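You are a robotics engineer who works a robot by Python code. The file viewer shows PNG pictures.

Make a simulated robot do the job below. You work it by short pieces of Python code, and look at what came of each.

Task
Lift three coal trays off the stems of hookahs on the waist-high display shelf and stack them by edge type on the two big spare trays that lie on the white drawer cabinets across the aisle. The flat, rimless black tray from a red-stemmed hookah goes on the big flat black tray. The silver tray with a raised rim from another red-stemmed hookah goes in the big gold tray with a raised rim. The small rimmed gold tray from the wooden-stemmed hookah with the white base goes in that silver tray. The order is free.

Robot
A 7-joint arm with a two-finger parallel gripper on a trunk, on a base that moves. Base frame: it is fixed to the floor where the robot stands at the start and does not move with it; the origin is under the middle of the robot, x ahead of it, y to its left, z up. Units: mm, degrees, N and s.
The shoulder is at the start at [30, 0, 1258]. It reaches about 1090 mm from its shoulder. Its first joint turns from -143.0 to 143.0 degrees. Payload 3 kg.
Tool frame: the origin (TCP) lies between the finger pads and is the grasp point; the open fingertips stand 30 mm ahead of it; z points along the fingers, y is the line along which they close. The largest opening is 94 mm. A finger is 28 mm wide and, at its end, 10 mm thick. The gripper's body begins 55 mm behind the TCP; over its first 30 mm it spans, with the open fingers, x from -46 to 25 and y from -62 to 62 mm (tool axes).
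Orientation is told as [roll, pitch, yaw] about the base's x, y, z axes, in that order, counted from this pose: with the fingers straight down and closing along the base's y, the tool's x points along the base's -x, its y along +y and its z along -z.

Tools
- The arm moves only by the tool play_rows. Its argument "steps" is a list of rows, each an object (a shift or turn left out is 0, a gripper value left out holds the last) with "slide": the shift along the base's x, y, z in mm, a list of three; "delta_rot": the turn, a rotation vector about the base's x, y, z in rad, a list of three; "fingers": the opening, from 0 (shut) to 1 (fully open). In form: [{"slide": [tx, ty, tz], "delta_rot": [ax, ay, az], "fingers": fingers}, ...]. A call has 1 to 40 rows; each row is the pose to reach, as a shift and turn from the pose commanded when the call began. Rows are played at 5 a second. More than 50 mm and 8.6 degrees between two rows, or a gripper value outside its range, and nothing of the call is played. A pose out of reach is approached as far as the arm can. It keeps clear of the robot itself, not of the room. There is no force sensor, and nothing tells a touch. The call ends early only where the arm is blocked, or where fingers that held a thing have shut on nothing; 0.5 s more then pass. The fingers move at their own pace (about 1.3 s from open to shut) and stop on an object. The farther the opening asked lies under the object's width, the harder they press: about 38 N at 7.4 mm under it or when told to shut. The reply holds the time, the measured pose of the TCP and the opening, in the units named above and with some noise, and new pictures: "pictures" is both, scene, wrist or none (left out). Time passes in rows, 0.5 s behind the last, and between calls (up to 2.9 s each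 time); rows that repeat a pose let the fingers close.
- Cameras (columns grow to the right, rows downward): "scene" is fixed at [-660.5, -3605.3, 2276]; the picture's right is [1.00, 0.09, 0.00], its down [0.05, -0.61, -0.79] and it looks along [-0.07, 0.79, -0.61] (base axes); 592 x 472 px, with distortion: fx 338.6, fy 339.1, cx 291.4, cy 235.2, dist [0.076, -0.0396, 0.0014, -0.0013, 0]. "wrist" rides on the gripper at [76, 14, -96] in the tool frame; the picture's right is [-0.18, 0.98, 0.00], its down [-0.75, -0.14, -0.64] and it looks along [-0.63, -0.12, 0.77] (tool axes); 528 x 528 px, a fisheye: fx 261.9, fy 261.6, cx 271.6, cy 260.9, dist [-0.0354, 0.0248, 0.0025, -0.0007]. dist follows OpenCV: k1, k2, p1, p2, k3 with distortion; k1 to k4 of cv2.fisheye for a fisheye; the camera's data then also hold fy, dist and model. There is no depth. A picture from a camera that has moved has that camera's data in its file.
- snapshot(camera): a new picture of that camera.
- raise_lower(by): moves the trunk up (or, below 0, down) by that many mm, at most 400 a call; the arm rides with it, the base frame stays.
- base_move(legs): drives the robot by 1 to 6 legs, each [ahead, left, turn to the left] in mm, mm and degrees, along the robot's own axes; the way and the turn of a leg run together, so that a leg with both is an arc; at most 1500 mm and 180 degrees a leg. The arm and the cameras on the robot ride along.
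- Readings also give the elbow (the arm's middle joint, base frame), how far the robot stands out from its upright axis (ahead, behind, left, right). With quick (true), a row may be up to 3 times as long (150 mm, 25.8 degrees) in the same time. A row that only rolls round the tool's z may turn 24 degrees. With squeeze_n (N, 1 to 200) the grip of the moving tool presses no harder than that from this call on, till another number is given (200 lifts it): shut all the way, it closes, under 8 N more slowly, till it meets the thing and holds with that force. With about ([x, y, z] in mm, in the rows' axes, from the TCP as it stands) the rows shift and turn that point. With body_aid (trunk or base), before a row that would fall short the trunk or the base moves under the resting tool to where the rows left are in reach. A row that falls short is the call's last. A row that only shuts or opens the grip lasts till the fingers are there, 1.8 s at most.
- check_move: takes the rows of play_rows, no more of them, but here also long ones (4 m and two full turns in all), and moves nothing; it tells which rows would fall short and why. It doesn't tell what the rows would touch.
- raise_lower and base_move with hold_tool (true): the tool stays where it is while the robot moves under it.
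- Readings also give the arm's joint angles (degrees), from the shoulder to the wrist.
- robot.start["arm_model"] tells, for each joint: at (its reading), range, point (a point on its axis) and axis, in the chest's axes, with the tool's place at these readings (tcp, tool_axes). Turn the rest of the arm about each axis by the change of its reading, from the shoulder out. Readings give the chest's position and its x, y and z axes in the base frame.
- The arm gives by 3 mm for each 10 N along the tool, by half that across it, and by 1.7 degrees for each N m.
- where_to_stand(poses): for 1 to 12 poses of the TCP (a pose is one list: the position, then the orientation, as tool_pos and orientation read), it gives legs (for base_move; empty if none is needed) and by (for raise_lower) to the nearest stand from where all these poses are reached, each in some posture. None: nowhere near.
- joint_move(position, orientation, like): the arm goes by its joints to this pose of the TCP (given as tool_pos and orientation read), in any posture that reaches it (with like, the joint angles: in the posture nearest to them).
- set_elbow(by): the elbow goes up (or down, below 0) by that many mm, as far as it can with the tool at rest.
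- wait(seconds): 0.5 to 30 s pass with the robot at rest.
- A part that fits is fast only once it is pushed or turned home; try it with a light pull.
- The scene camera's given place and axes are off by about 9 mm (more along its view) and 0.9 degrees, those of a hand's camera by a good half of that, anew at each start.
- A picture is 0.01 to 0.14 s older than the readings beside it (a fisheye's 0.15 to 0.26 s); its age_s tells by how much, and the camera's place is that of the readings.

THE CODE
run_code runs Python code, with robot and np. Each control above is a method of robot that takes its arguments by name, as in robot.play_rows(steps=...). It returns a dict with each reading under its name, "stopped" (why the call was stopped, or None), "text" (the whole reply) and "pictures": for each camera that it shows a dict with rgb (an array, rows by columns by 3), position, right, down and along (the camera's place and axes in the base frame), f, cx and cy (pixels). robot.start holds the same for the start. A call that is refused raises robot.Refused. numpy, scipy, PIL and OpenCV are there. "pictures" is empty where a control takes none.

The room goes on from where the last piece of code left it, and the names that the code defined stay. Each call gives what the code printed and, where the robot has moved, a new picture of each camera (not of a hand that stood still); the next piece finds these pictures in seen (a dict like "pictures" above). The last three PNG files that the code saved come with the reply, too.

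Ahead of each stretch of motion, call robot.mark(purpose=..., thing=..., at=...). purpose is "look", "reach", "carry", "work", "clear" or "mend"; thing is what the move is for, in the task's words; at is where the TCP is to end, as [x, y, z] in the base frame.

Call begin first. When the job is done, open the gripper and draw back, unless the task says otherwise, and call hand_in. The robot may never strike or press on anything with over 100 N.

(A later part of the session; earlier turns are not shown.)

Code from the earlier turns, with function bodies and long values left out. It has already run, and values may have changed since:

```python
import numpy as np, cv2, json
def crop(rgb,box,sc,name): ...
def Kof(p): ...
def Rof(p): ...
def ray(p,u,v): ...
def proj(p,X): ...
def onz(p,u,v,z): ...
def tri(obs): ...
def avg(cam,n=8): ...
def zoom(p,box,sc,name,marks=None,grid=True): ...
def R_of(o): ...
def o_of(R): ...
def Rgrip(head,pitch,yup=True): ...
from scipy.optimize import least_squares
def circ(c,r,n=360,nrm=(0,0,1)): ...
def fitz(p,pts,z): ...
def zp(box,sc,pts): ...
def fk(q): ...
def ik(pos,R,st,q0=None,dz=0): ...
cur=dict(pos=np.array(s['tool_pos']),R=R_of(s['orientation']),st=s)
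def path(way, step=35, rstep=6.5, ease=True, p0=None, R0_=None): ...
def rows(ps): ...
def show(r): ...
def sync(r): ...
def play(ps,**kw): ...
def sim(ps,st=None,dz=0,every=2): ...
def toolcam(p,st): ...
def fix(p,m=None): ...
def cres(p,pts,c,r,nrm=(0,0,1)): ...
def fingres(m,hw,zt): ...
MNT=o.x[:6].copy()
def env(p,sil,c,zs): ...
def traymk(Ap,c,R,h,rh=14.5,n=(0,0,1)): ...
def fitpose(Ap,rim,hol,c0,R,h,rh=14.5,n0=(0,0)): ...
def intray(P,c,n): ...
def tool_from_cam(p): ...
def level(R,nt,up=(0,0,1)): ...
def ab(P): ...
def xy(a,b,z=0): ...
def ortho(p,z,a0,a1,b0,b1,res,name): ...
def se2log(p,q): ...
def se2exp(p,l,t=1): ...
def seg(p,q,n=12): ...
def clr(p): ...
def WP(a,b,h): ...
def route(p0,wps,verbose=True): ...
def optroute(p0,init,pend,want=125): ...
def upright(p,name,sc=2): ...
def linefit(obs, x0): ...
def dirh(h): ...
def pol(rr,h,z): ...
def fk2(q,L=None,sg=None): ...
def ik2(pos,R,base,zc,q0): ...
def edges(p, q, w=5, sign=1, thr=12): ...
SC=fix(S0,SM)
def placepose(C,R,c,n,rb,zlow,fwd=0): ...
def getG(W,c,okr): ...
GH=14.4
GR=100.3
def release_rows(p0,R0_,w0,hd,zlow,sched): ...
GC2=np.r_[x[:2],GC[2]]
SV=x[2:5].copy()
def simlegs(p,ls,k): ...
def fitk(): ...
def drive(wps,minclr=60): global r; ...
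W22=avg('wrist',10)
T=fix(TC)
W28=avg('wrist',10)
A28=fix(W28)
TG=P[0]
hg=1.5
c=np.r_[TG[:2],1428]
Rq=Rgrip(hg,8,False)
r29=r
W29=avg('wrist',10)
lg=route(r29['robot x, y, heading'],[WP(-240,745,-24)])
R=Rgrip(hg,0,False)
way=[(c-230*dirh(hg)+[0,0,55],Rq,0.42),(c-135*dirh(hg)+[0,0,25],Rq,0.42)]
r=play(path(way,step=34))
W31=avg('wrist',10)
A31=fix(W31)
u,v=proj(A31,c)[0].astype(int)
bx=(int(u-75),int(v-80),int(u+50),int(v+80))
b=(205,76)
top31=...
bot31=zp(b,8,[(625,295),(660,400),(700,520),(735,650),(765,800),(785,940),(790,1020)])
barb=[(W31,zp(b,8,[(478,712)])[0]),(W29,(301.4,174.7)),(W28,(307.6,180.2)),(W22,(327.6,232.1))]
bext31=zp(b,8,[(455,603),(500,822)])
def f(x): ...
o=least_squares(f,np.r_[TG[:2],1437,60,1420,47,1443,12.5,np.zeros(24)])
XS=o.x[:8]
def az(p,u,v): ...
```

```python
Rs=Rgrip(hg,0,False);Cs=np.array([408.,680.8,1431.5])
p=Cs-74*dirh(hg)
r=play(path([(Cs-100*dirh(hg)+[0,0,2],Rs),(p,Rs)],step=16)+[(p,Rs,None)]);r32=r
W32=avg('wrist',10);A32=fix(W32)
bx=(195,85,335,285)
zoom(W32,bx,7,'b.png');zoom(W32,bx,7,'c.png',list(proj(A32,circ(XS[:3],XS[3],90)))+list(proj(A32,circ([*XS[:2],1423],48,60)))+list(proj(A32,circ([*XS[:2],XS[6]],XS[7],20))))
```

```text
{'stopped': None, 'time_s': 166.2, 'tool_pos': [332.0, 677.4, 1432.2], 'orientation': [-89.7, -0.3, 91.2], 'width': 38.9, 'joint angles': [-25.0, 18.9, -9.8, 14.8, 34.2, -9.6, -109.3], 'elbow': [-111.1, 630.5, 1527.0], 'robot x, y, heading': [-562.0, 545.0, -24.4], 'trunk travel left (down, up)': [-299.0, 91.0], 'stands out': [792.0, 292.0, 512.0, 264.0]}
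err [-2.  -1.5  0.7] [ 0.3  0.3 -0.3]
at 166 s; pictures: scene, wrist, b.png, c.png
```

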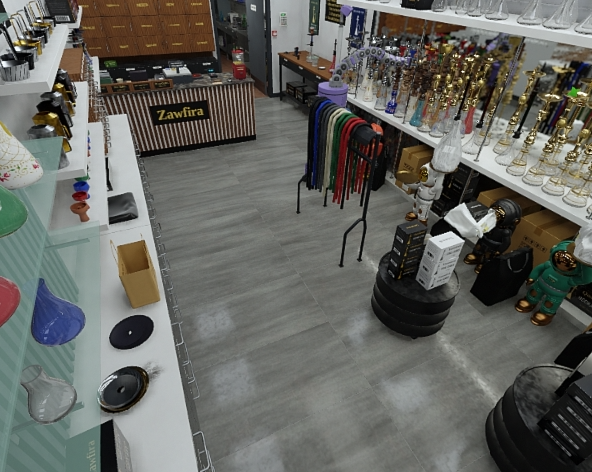

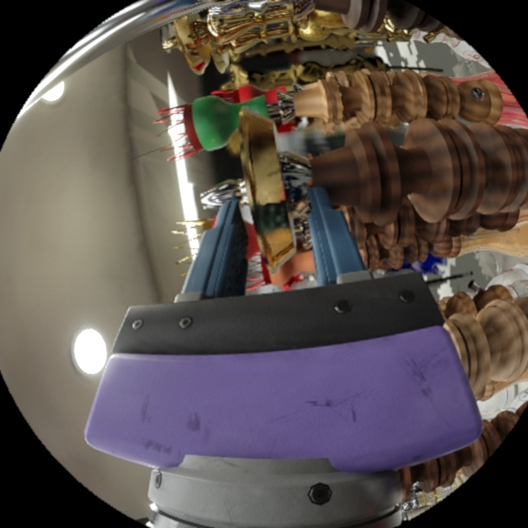

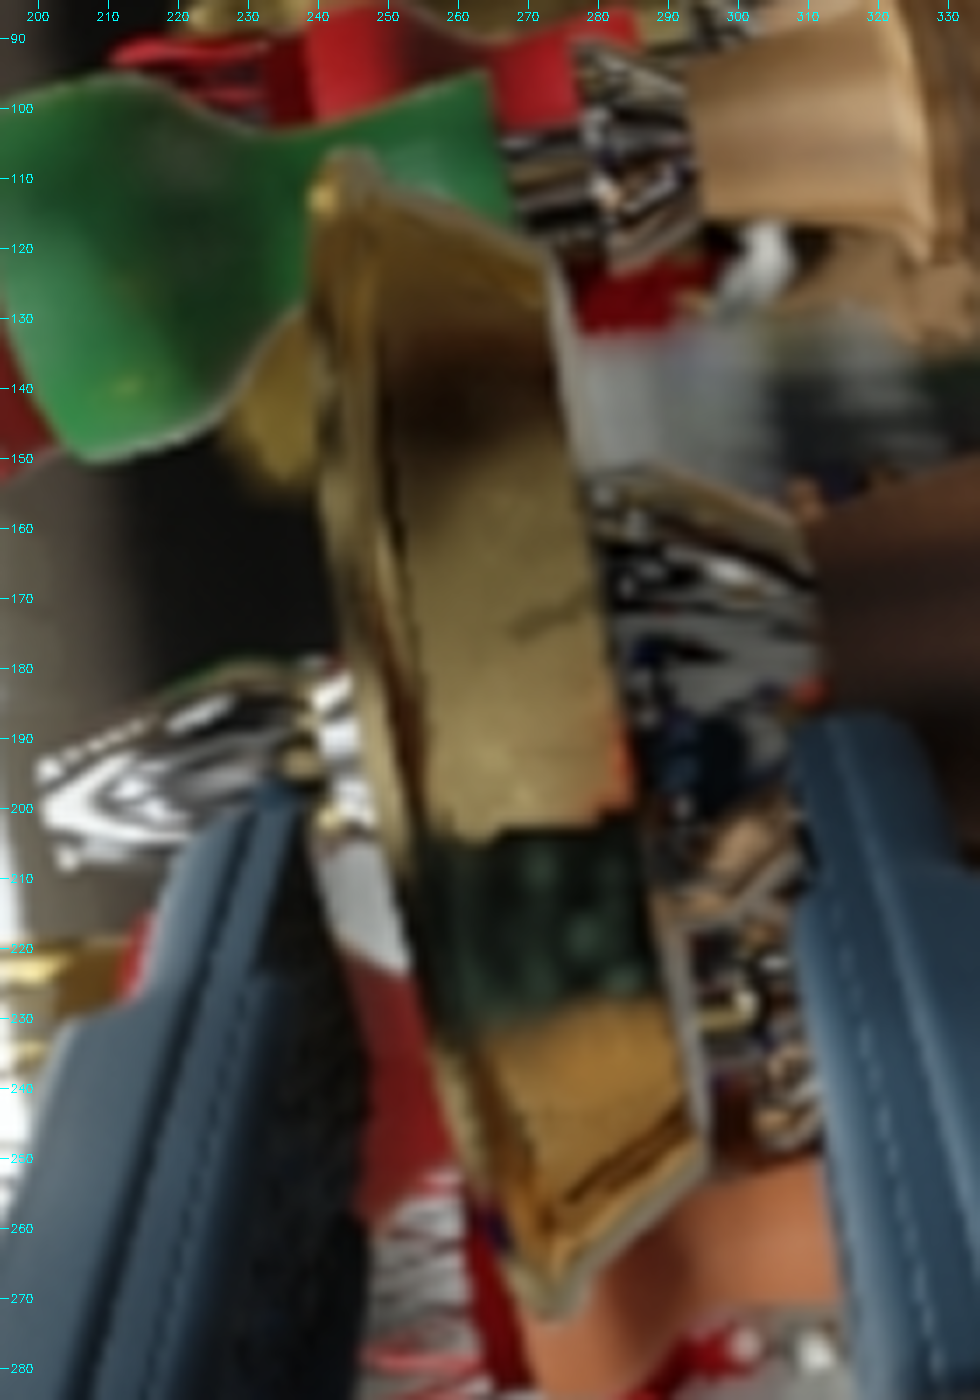

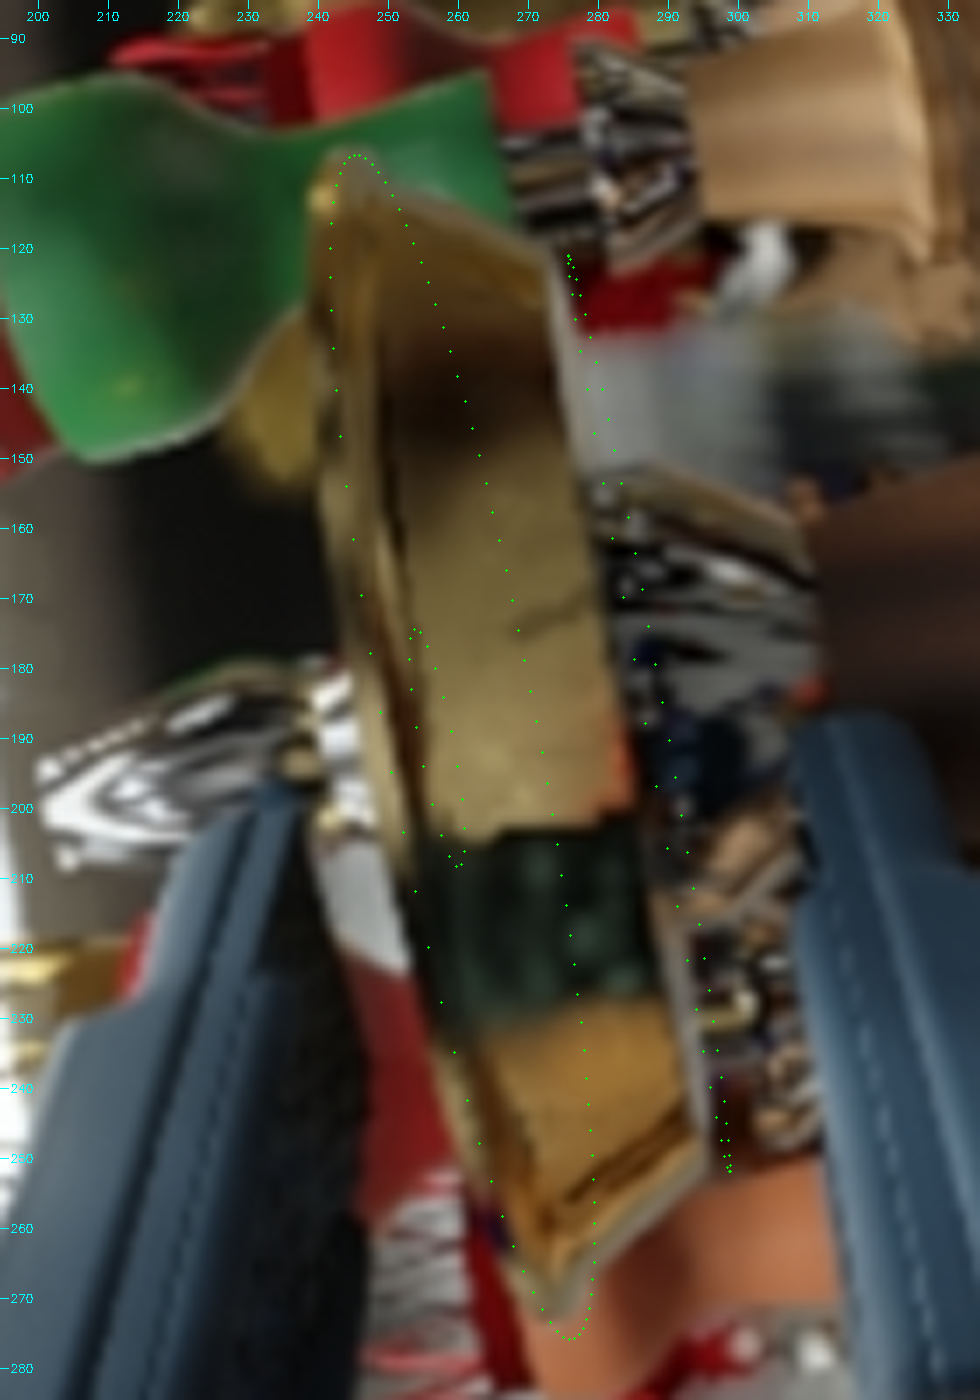

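```python
b=(195,85)
top32=zp(b,7,[(345,148),(318,175),(306,250),(310,380),(325,530),(355,700),(392,880),(430,1040),(475,1190),(515,1290),(545,1322)])
bot32=zp(b,7,[(550,257),(572,380),(600,600),(665,900),(700,1060),(707,1168)])
def f(x):
    cx,cy,zt,R,zb,rb=x[:6];e=x[6:].reshape(2,6);out=[e[:,:3].ravel()/1,e[:,3:].ravel()/.2,[(cx-405)/7]]
    a1=fix(W31,MNT+e[0]);a2=fix(W32,MNT+e[1])
    out+=[cres(a1,top31,[cx,cy,zt],R),cres(a1,bot31,[cx,cy,zb],rb),cres(a2,top32,[cx,cy,zt],R),cres(a2,bot32,[cx,cy,zb],rb)]
    for Ax,z,rr,ex in ((a1,zt,R,(97.0,226.6)),(a2,zt,R,(105.7,273.4)),(a2,zb,rb,(121.3,251.4)),(a1,zb,rb,(111,205))):
        q=proj(Ax,circ([cx,cy,z],rr));out.append([q[:,1].min()-ex[0],q[:,1].max()-ex[1]])
    return np.concatenate(out)
o=least_squares(f,np.r_[XS[:5],48,np.zeros(12)]);print(o.x,np.sqrt(np.diag(np.linalg.inv(o.jac.T@o.jac)))[:6],np.abs(o.fun).max());XS2=o.x[:6]
a2=fix(W32,MNT+o.x[12:18])
# tray centre in the tool frame, straight from the last picture
cc=Rof(a2)@(np.r_[XS2[:2],(XS2[2]+XS2[4])/2]-a2['position']);ctool=T['position']+Rof(T).T@cc;print('in tool',ctool)
Gs=cur['pos']+Rs@(ctool-[0,0,63.5]);print(Gs,Gs-cur['pos'])
assert np.linalg.norm(Gs-cur['pos'])<16
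r=play([(cur['pos']+(Gs-cur['pos'])*.5,Rs,None),(Gs,Rs,None),(Gs,Rs,0.0)]);r33=r
W33=avg('wrist',8);A33=fix(W33)
zoom(W33,(180,85,335,300),6,'c.png',list(proj(A33,circ(XS2[:3],XS2[3],90)))+list(proj(A33,circ([*XS2[:2],XS2[4]],XS2[5],60))))
```

```text
[ 396.6  675.9 1440.6   59.7 1423.4   45.6   -0.6   -0.2   -0.5   -0.1
   -0.    -0.     0.7    0.1    0.5    0.    -0.1    0. ] [4.5 2.  0.8 1.5 0.9 1.1] 2.2009855280457202
in tool [ 1.8 -0.9 64.1]
[ 334.6  677.1 1432.4] [ 0.6 -1.7  0.9]
{'stopped': None, 'time_s': 167.2, 'tool_pos': [333.8, 676.8, 1431.4], 'orientation': [-90.1, -0.3, 91.3], 'width': 14.9, 'joint angles': [-24.7, 18.9, -10.0, 14.8, 33.9, -9.7, -108.9], 'elbow': [-112.3, 631.4, 1526.0], 'robot x, y, heading': [-562.1, 545.0, -24.4], 'trunk travel left (down, up)': [-299.0, 91.0], 'stands out': [793.0, 292.0, 511.0, 264.0]}
err [-0.8 -0.3 -1. ] [ 0.3 -0.1 -0.2]
at 167 s; pictures: scene, wrist, c.png
```

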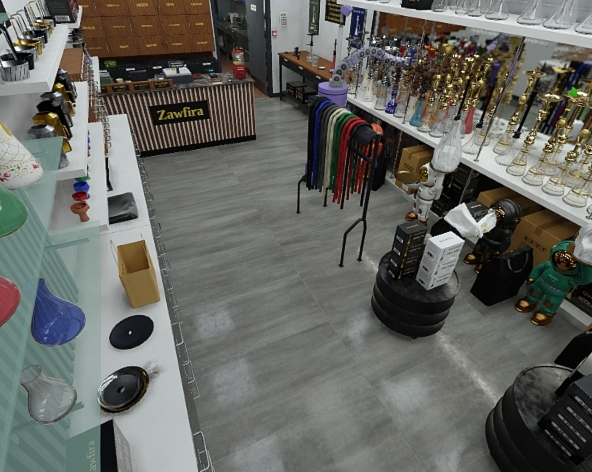

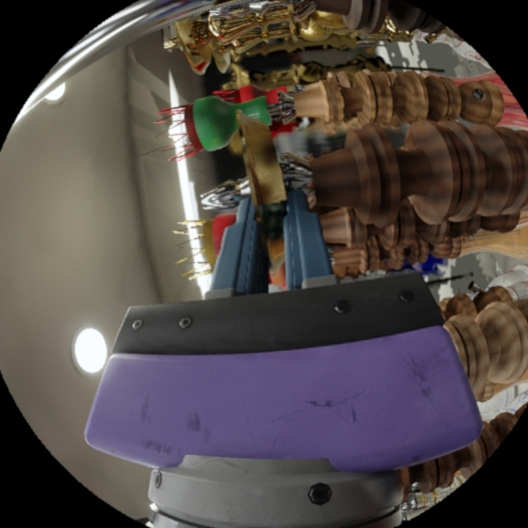

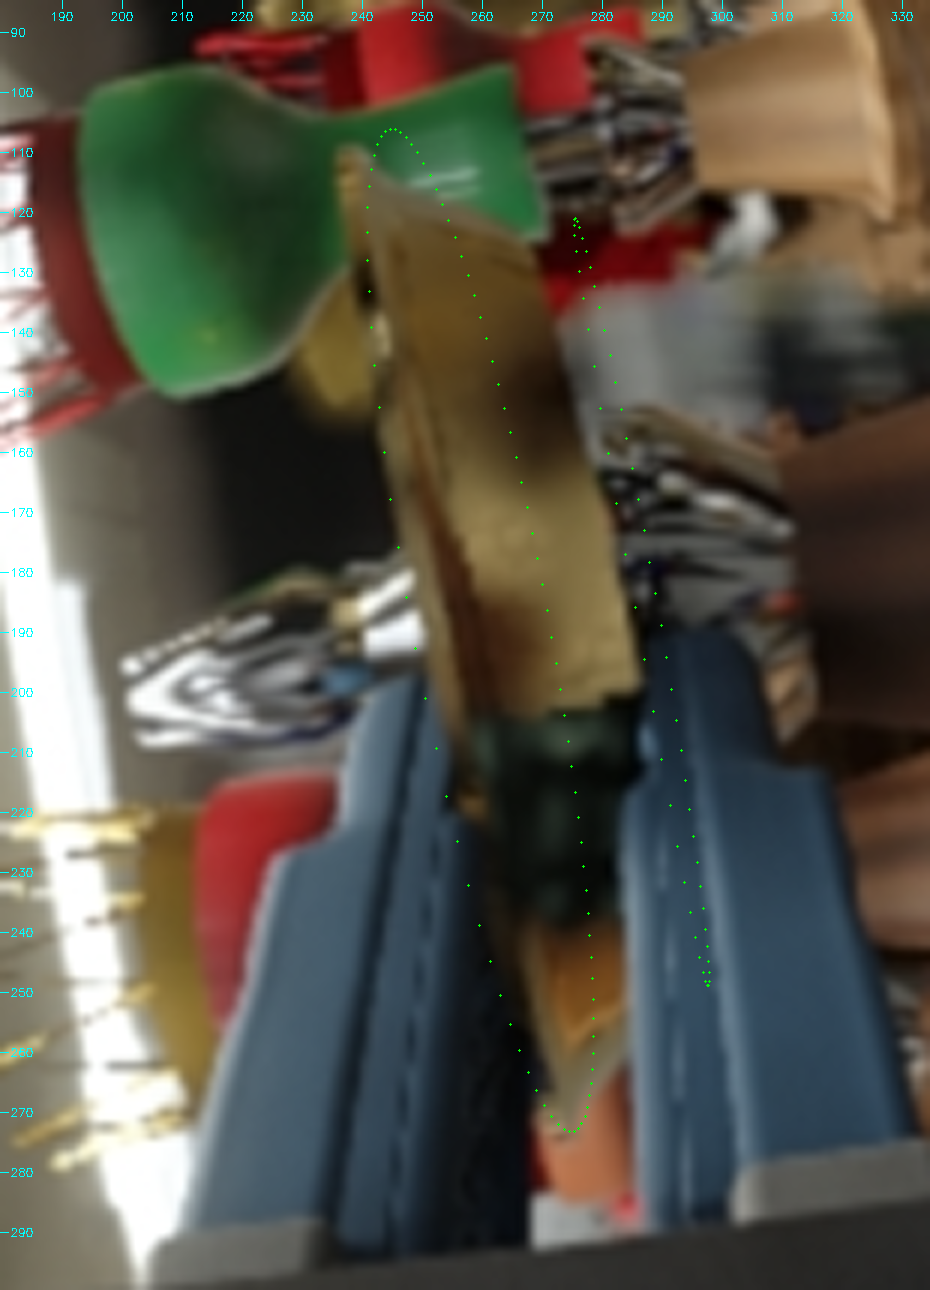

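```python
robot.mark(purpose='carry',thing='small rimmed gold tray',at=list(Gs+[0,0,90]))
G1=Gs-0.8*dirh(hg)
t=robot.check_move(steps=rows([(G1+[0,0,z],Rs,None) for z in (10,34,60,90)]))['text'];print(t)
if t.startswith('every'):
    r=play([(G1+[0,0,z],Rs,None) for z in (3,8,13,18,23,29,35)]);r34=r
    W34=avg('wrist',8);A34=fix(W34)
    zoom(W34,(200,85,400,300),5,'c.png',list(proj(A34,circ([*XS2[:2],XS2[4]],23,30))))
```

```text
every row is in reach
{'stopped': None, 'time_s': 169.1, 'tool_pos': [332.2, 676.4, 1466.0], 'orientation': [-90.0, -0.2, 91.3], 'width': 14.8, 'joint angles': [-26.6, 18.2, -8.3, 14.4, 35.7, -8.4, -112.9], 'elbow': [-116.2, 628.3, 1548.9], 'robot x, y, heading': [-562.0, 545.0, -24.4], 'trunk travel left (down, up)': [-299.0, 91.0], 'stands out': [793.0, 292.0, 511.0, 264.0]}
err [-1.6 -0.7 -1.4] [ 0.2  0.  -0.2]
at 169 s; pictures: scene, wrist, c.png
```

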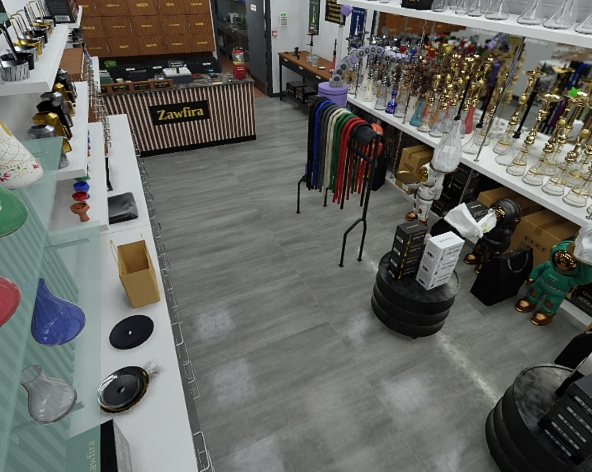

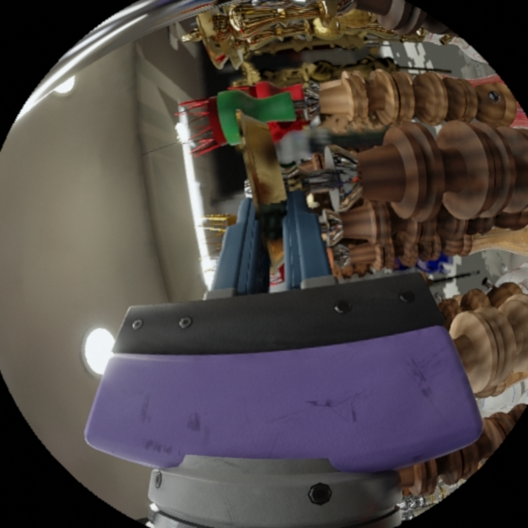

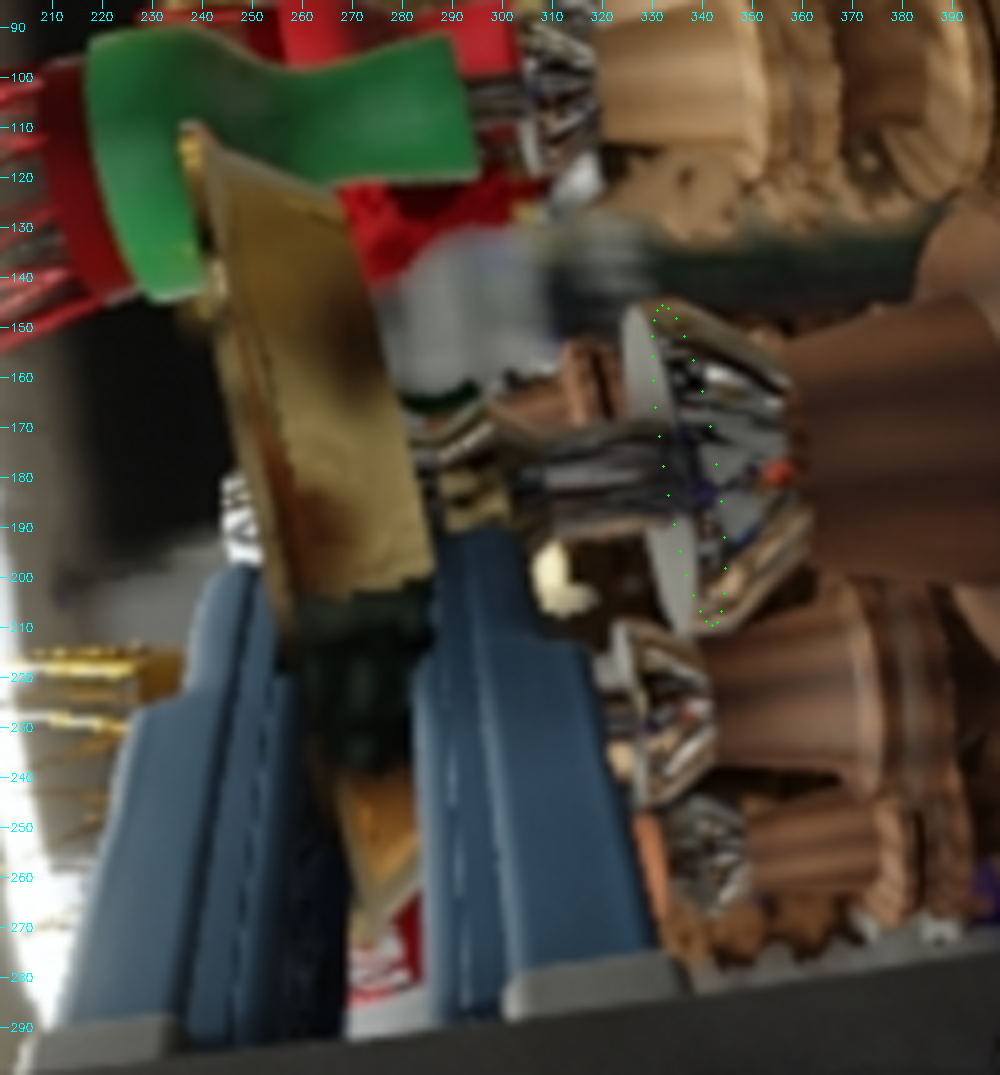

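```python
z0=G1[2]
pts=[(G1+[0,0,z]) for z in (44,57,70,80)]+[G1+[dx,dy,dz] for dx,dy,dz in ((-6,-3,86),(-24,-11,88),(-50,-16,88),(-80,-17,88),(-112,-18,89),(-146,-22,92),(-180,-32,97),(-212,-48,103),(-240,-70,108),(-262,-96,111),(-275,-120,112),(-280,-132,112))]
hs=[hg]*11+[hg-1,hg-2,hg-3,hg-3.5,hg-3.5]
ps=[(p,Rgrip(h,pi,False),None) for p,h,pi in zip(pts,hs,[0]*10+[1,2,4,5,6,6])]
t=robot.check_move(steps=rows(ps))['text'];print(t)
if t.startswith('every'):
    robot.mark(purpose='carry',thing='small rimmed gold tray',at=list(SV+[55,30,50]))
    r=play(ps);r35=r
    W35=avg('wrist',8);A35=fix(W35);upright(W35,'a.png')
```

```text
every row is in reach
{'stopped': None, 'time_s': 172.8, 'tool_pos': [51.0, 543.4, 1543.3], 'orientation': [-84.2, -0.1, 87.9], 'width': 14.8, 'joint angles': [-27.3, 0.1, -1.0, 33.0, 8.1, -12.2, -93.9], 'elbow': [-363.4, 549.0, 1704.3], 'robot x, y, heading': [-562.1, 545.1, -24.4], 'trunk travel left (down, up)': [-299.0, 91.0], 'stands out': [593.0, 292.0, 274.0, 264.0]}
err [-2.8 -1.7 -1.1] [ 0.1 -0.2 -0.1]
at 173 s; pictures: scene, wrist, a.png
```

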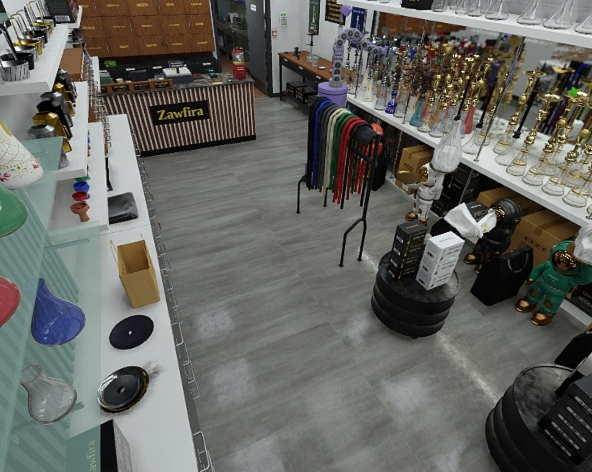

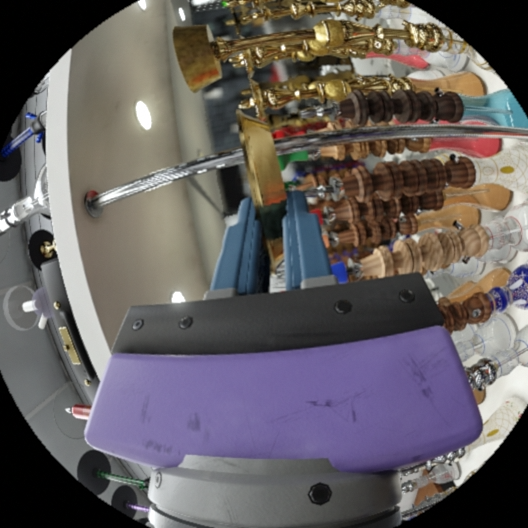

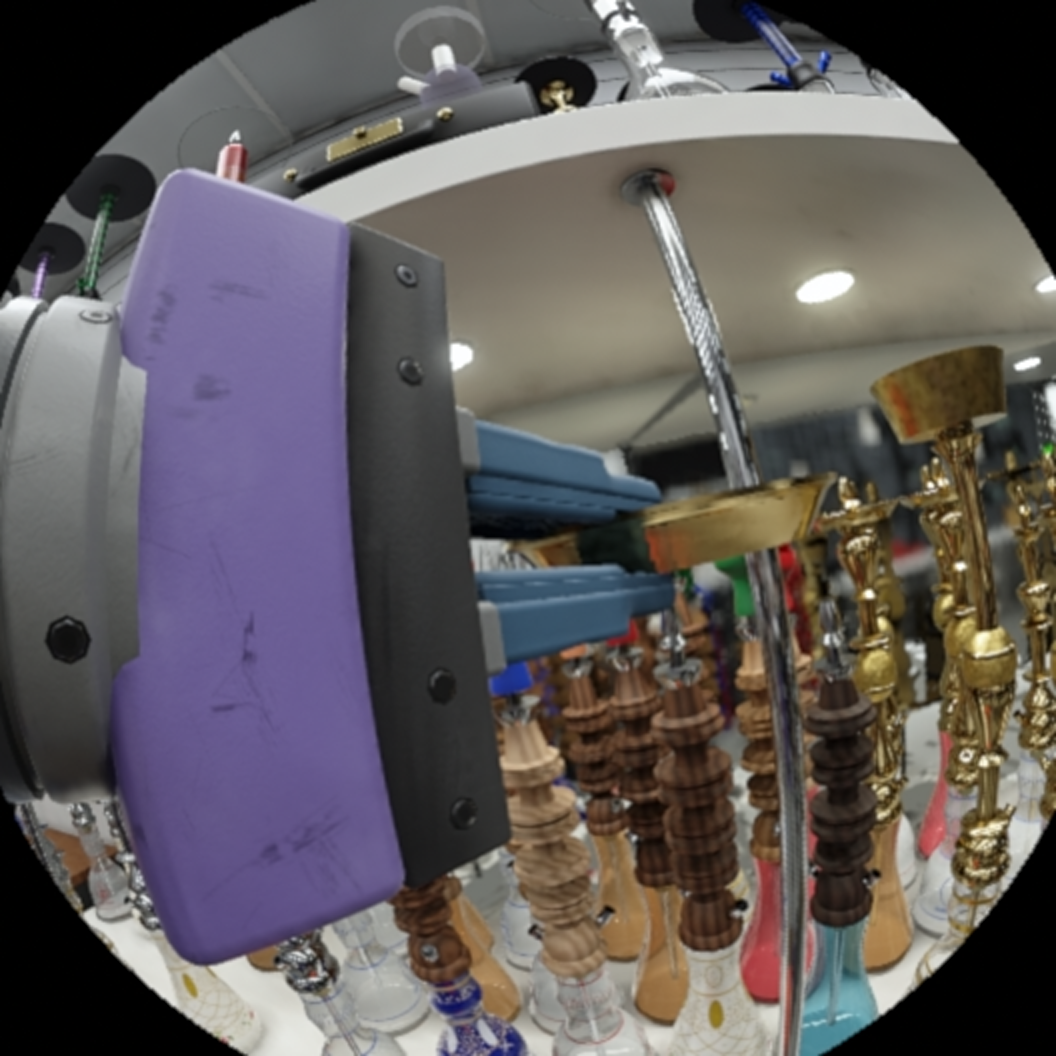

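```python
print(ab(SV))
wps=[WP(-1130,715,-86),WP(-1720,-620,-92),WP(-1790,-1900,-160)]
route(r35['robot x, y, heading'],wps)
drive(wps);r36=r;show(r)
W36=avg('wrist',8);S36=avg('scene',8)
base=np.array(r['robot x, y, heading']);hd=np.degrees(np.arctan2(*(SV[:2]-base[:2])[::-1]));print(hd,np.linalg.norm(SV[:2]-base[:2]))
zoom(W36,(200,85,335,300),6,'a.png')
u,v=proj(SC,cur['pos']+cur['R']@[0,0,60])[0].astype(int);bx36=(int(u-45),int(v-35),int(u+45),int(v+35));print(bx36)
zoom(S36,bx36,11,'b.png')
```

```text
[-2634.1 -1928.1   875.4]
[ -79. -931.  -62.] {'rackfoot': 119, 'hoses': 144, 'unknown': 43}
[1458.   80.   -6.] {'rackfoot': 175, 'hoses': 183}
[ 662. 1188.  -68.] {}
[ -79. -931.  -60.] clr 119 -> [-1129.2   696.2   -83. ] err [  9.5 -16.2   3. ] 177.9 None leg 1 14.8
[1444.   33.   -9.] clr 170 -> [-1729.   -653.    -91.5] err [  7.6 -33.4   0.5] 185.2 None None 14.8
[ 644. 1159.  -66.] clr 283 -> [-1763.5 -1910.8  -158.7] err [28.5  3.   1.3] 192.3 None leg 1 14.8
{'stopped': None, 'time_s': 192.3, 'tool_pos': [-1090.8, -2951.5, 1544.6], 'orientation': [-84.0, 0.0, -46.5], 'width': 14.8, 'joint angles': [-27.2, 0.1, -1.0, 32.9, 8.0, -12.0, -93.8], 'elbow': [-794.2, -2655.4, 1704.6], 'robot x, y, heading': [-660.0, -2515.0, -158.7], 'trunk travel left (down, up)': [-299.0, 91.0], 'stands out': [593.0, 293.0, 273.0, 270.0]}
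-150.85646903924737 870.7639948023276
(97, 260, 187, 330)
at 192 s; pictures: scene, wrist, a.png, b.png
```

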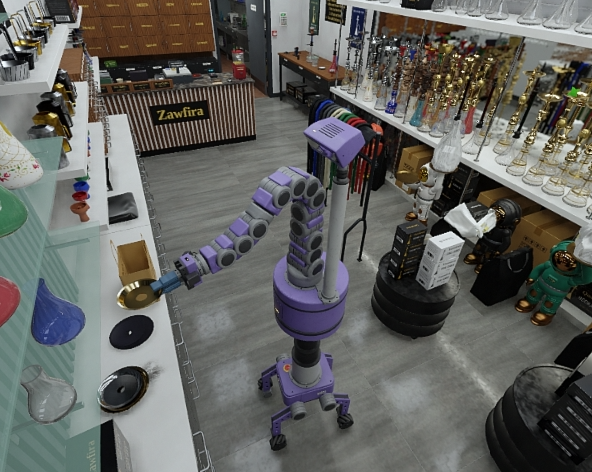

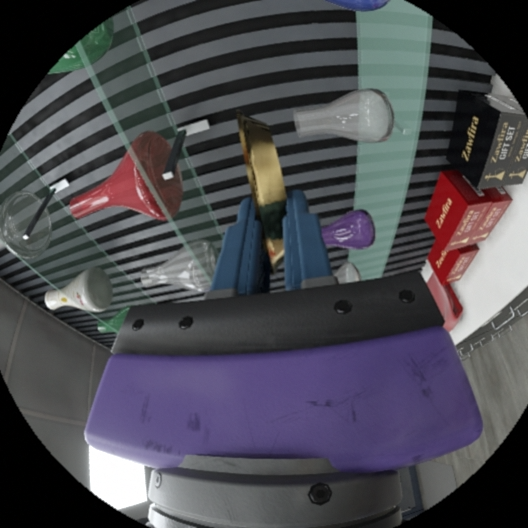

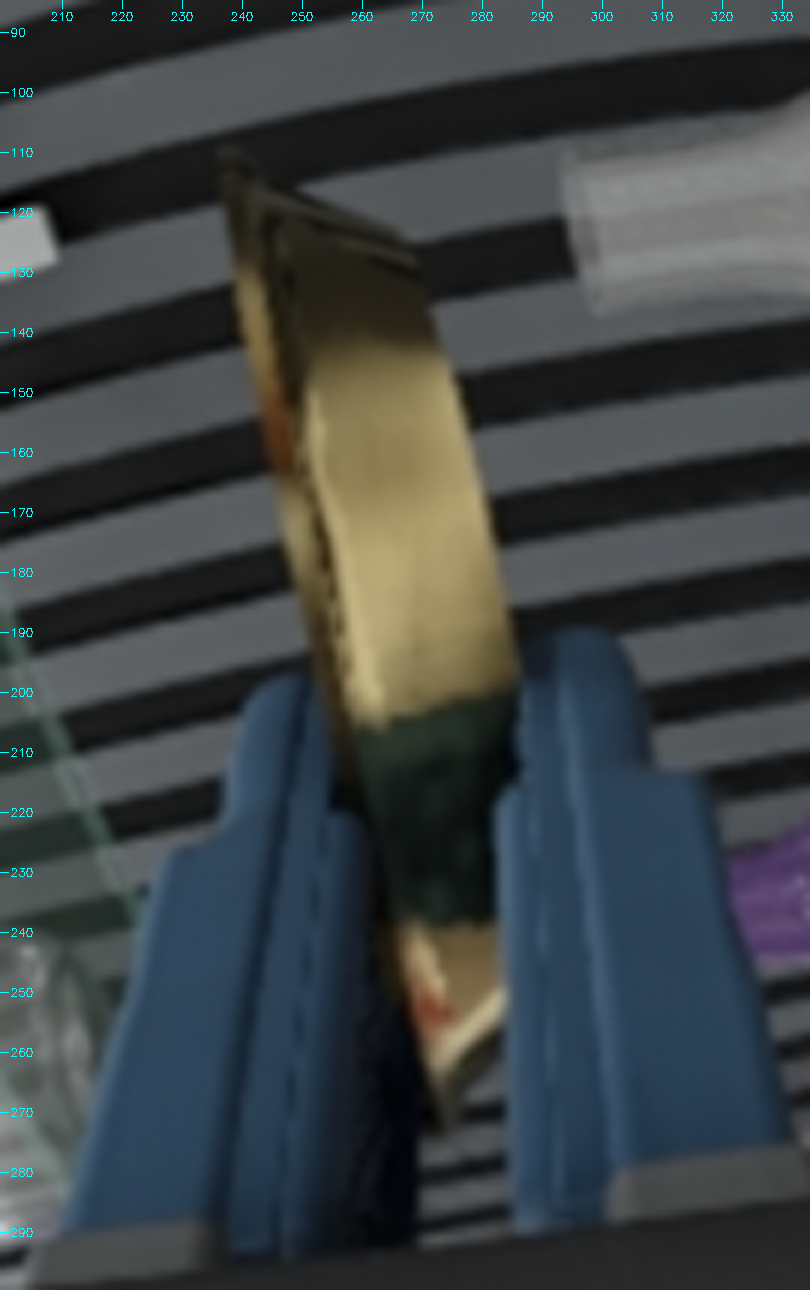

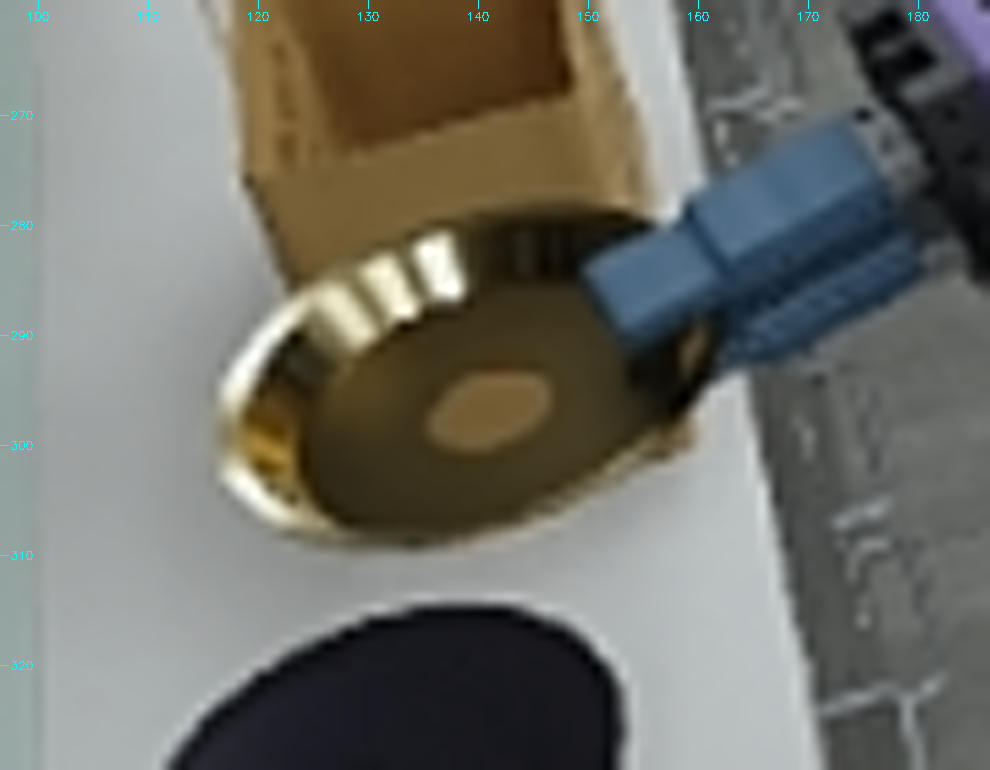

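```python
topG=zp((200,85),6,[(228,143),(218,180),(232,280),(258,410),(282,530),(312,660),(440,1135)]);botG=zp((200,85),6,[(418,250),(445,350),(480,480),(505,590),(522,680)])
rimS36=zp((97,260),11,[(217,430),(235,370),(290,300),(370,245),(460,212),(560,201),(640,212),(712,370),(660,440),(580,497),(480,538),(390,549),(300,535),(240,495)])
holS36=zp((97,260),11,[(426,425),(455,385),(510,368),(552,390),(530,432),(470,453)])
pt36,Rt36=tool_from_cam(W36)
def f(x):
    n=np.array([x[3],-1,x[4]]);n/=np.linalg.norm(n);R=x[5];c=x[:3];q=proj(T,circ(c+15.3*n,R,360,n));o_=pt36+x[6:9]
    return np.r_[cres(T,topG,c+15.3*n,R,n),cres(T,botG,c-1.3*n,R*.765,n),q[:,1].min()-108.5,q[:,1].max()-273.7,cres(SC,rimS36,o_+Rt36@(c+14.5*n),R,Rt36@n)*2,cres(SC,holS36,o_+Rt36@c,14.7,Rt36@n)*2,x[6:9]/3,(R-60)/2]
o=least_squares(f,[1,0,64,.001,-.12,60,0,0,0]);print(o.x[:3],np.degrees(o.x[3:5]),o.x[5:],np.abs(o.fun).max());cG=o.x[:3];nG=np.array([o.x[3],-1,o.x[4]]);nG/=np.linalg.norm(nG);RG=o.x[5]
Rp=Rgrip(hd,25,False);pp=placepose(SV,Rp,cG,nG,46,925,-5)
way=[(pol(650,hd+8,1390),Rgrip(hd+8,18,False)),(pol(700,hd+2,1200),Rgrip(hd+2,26,False)),(pol(780,hd,1040),Rp),(pp,Rp)]
ps=path(way,step=40)
print([round(np.hypot(max(e[0]+2592,0),e[2]-1282)) for e in [ab(p+R@[0,-20,125]) for p,R,f_ in ps]])
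t=robot.check_move(steps=rows(path(way+[(placepose(SV,Rgrip(hd,22,False),cG,nG,46,888),Rgrip(hd,22,False)),(pol(810,hd,930),Rgrip(hd,40,False)),(pol(760,hd,950),Rgrip(hd,40,False))],step=40)))['text'];print(t)
if t.startswith('every'):
    r=play(ps);r37=r
    W37=avg('wrist',6);A37=fix(W37);S37=avg('scene',8)
    zoom(W37,(190,20,440,300),4,'a.png',traymk(A37,SV,85,14.2)[:120]+traymk(A37,GC2,GR,GH)[:90]);zoom(S37,(80,320,200,430),8,'b.png')
```

```text
[ 2.1  2.1 64.9] [-0.  -6.3] [59.3 -1.4  0.1  1.7] 0.9715551942029799
[275, 241, 201, 162, 123, 86, 53, 38, 58, 91, 127, 161, 195, 229, 263, 298, 328, 346]
every row is in reach
{'stopped': None, 'time_s': 197.0, 'tool_pos': [-1364.0, -2909.0, 968.3], 'orientation': [-64.8, -0.1, -60.6], 'width': 14.8, 'joint angles': [-11.3, 29.8, 2.5, 17.5, -2.4, -14.8, -89.0], 'elbow': [-1087.8, -2751.5, 1274.7], 'robot x, y, heading': [-660.0, -2515.0, -158.7], 'trunk travel left (down, up)': [-299.0, 91.0], 'stands out': [835.0, 292.0, 261.0, 270.0]}
err [ 0.5  1.2 -2. ] [ 0.  -0.2  0.3]
at 197 s; pictures: scene, wrist, a.png, b.png
```

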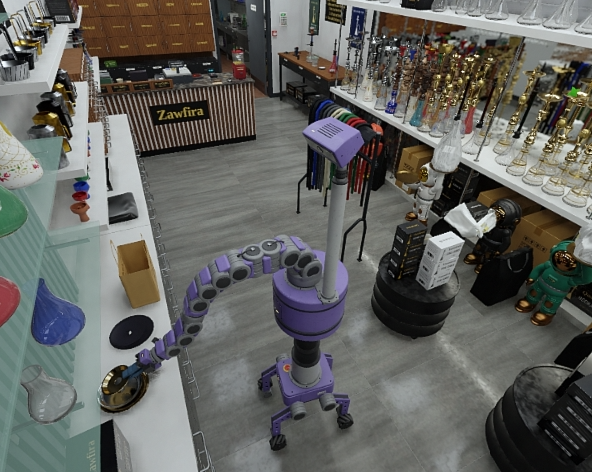

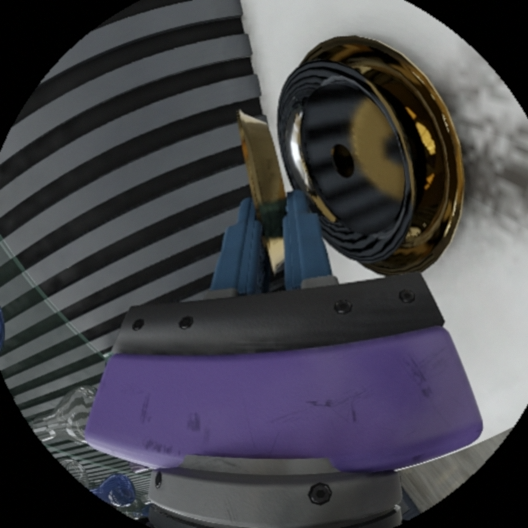

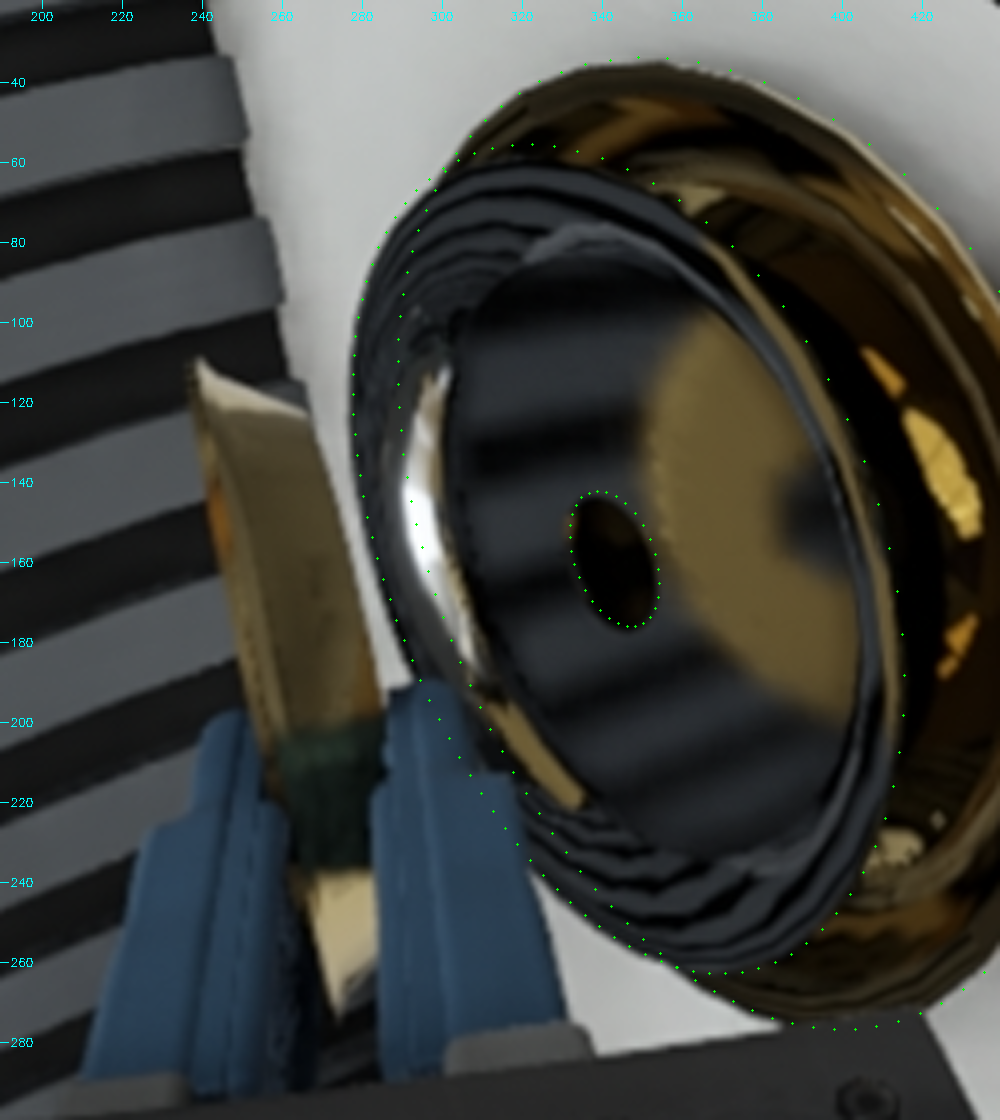

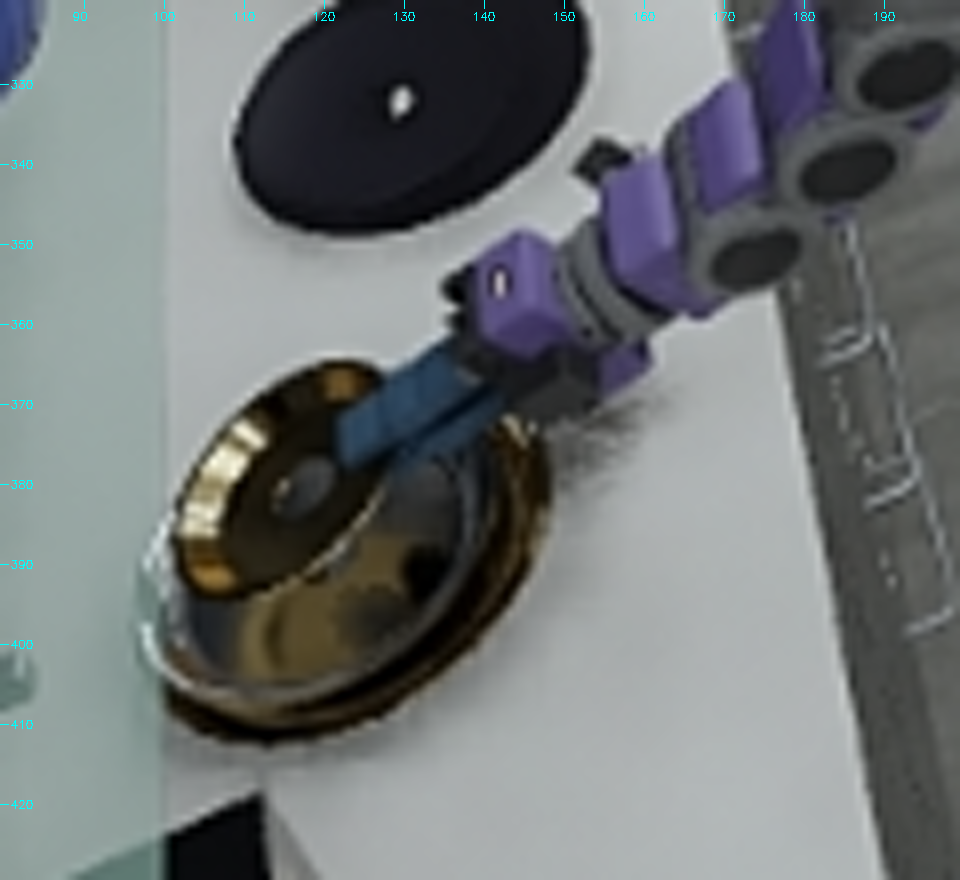

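```python
Rp=Rgrip(hd,23,False);pp=placepose(SV,Rp,cG,nG,46,888,-2)
print(pp,[ (pp+Rp@q)[2].round(1) for q in ([0,17.9,28],[0,19.4,30],[0,21.4,0],[0,47,-55])])
r=play(path([(pp+[0,0,12],Rp),(pp,Rp)],step=10)+[(pp,Rp,None)]);r38=r
W38=avg('wrist',6);A38=fix(W38);pt,Rt=tool_from_cam(W38)
print(pt,pt+Rt@cG,circ(pt+Rt@(cG-1.3*nG),46,72,Rt@nG)[:,2].min())
zoom(W38,(190,20,440,300),4,'a.png',traymk(A38,SV,85,14.2)[:120]+traymk(A38,GC2,GR,GH)[:90]+list(proj(T,circ(cG+15.3*nG,RG,60,nG))))
```

```text
[-1366.3 -2911.2   929.8] [np.float64(902.4), np.float64(900.2), np.float64(910.1), np.float64(908.0)]
{'stopped': None, 'time_s': 198.6, 'tool_pos': [-1366.1, -2912.4, 928.4], 'orientation': [-66.8, -0.1, -60.6], 'width': 14.8, 'joint angles': [-11.6, 32.6, 2.4, 15.4, -2.0, -15.5, -88.4], 'elbow': [-1085.0, -2753.6, 1225.8], 'robot x, y, heading': [-660.0, -2515.0, -158.7], 'trunk travel left (down, up)': [-299.0, 91.0], 'stands out': [837.0, 292.0, 261.0, 270.0]}
err [ 0.2 -1.2 -1.4] [ 0.  -0.2  0.3]
[-1363.8 -2911.8   928.3] [-1416.1 -2939.2   900.8] 886.1828787615552
at 199 s; pictures: scene, wrist, a.png
```

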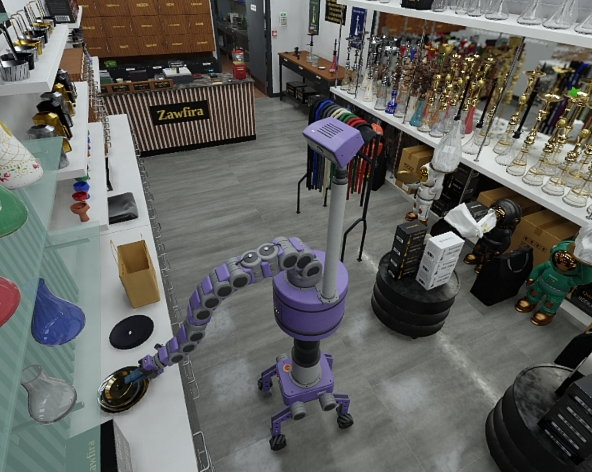

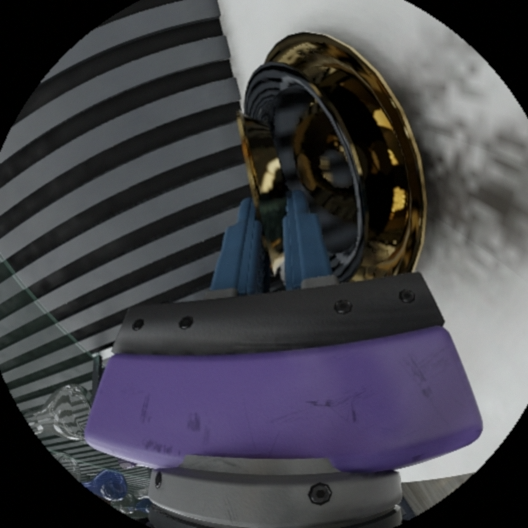

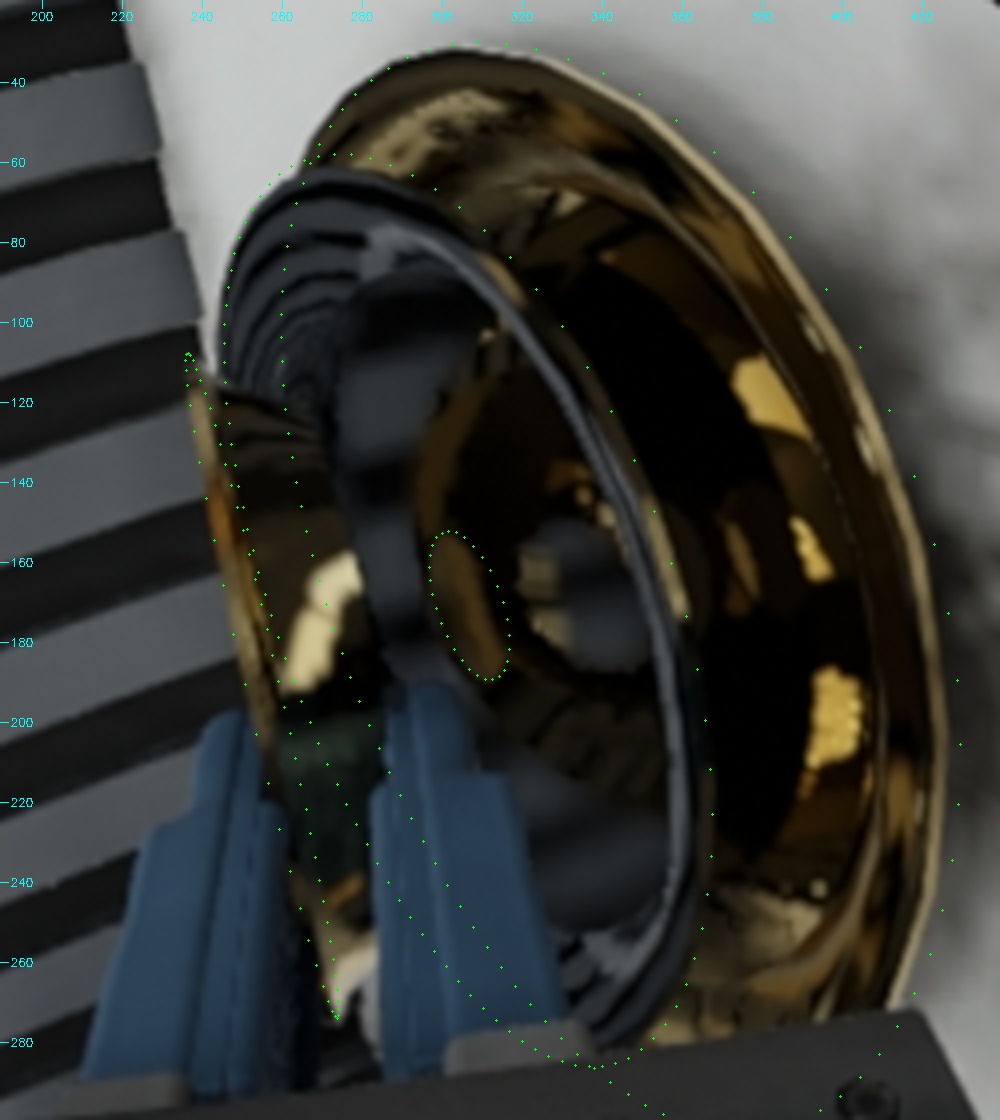

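```python
sched=[(23,0,22,None,0),(24,0,35,36,0),(28,-1,36,36,0),(33,-3,36,36,0),(37,-6,36,36,0),(39,-10,36,36,0),(39,-15,36,36,0),(39,-20,36,36,0),(39,-26,36,36,0),(39,-33,36,36,0),(39,-42,36,36,2),(39,-56,36,36,9),(39,-70,36,36,20),(39,-80,36,36,30),(39,-84,36,36,34)]
ps=release_rows(cur['pos'],cur['R'],14.8,hd,899,sched)
t=robot.check_move(steps=rows(ps))['text'];print(t,cur['pos'],ps[0][0],ps[1][0],ps[-1][0])
if t.startswith('every'):
    robot.mark(purpose='clear',thing='small rimmed gold tray',at=list(ps[-1][0]))
    r=play(ps);r39=r
    W39=avg('wrist',8);A39=fix(W39);S39=avg('scene',10)
    zoom(W39,(150,30,400,300),4,'a.png',traymk(A39,SV,85,14.2)[:90]+traymk(A39,GC2,GR,GH)[:90]);zoom(S39,(85,345,175,425),11,'b.png')
```

```text
every row is in reach [-1366.3 -2911.2   929.8] [-1367.5 -2911.8   929.7] [-1370.1 -2913.3   936. ] [-1304.  -2876.5   972.8]
{'stopped': None, 'time_s': 202.0, 'tool_pos': [-1302.6, -2876.7, 971.2], 'orientation': [-50.9, -0.3, -60.7], 'width': 35.7, 'joint angles': [-11.6, 25.9, 3.3, 22.1, -2.4, -12.4, -90.6], 'elbow': [-1077.2, -2746.2, 1336.7], 'robot x, y, heading': [-660.0, -2515.0, -158.7], 'trunk travel left (down, up)': [-299.0, 91.0], 'stands out': [772.0, 293.0, 261.0, 270.0]}
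err [ 1.4 -0.2 -1.6] [-0.2 -0.2  0.2]
at 202 s; pictures: scene, wrist, a.png, b.png
```

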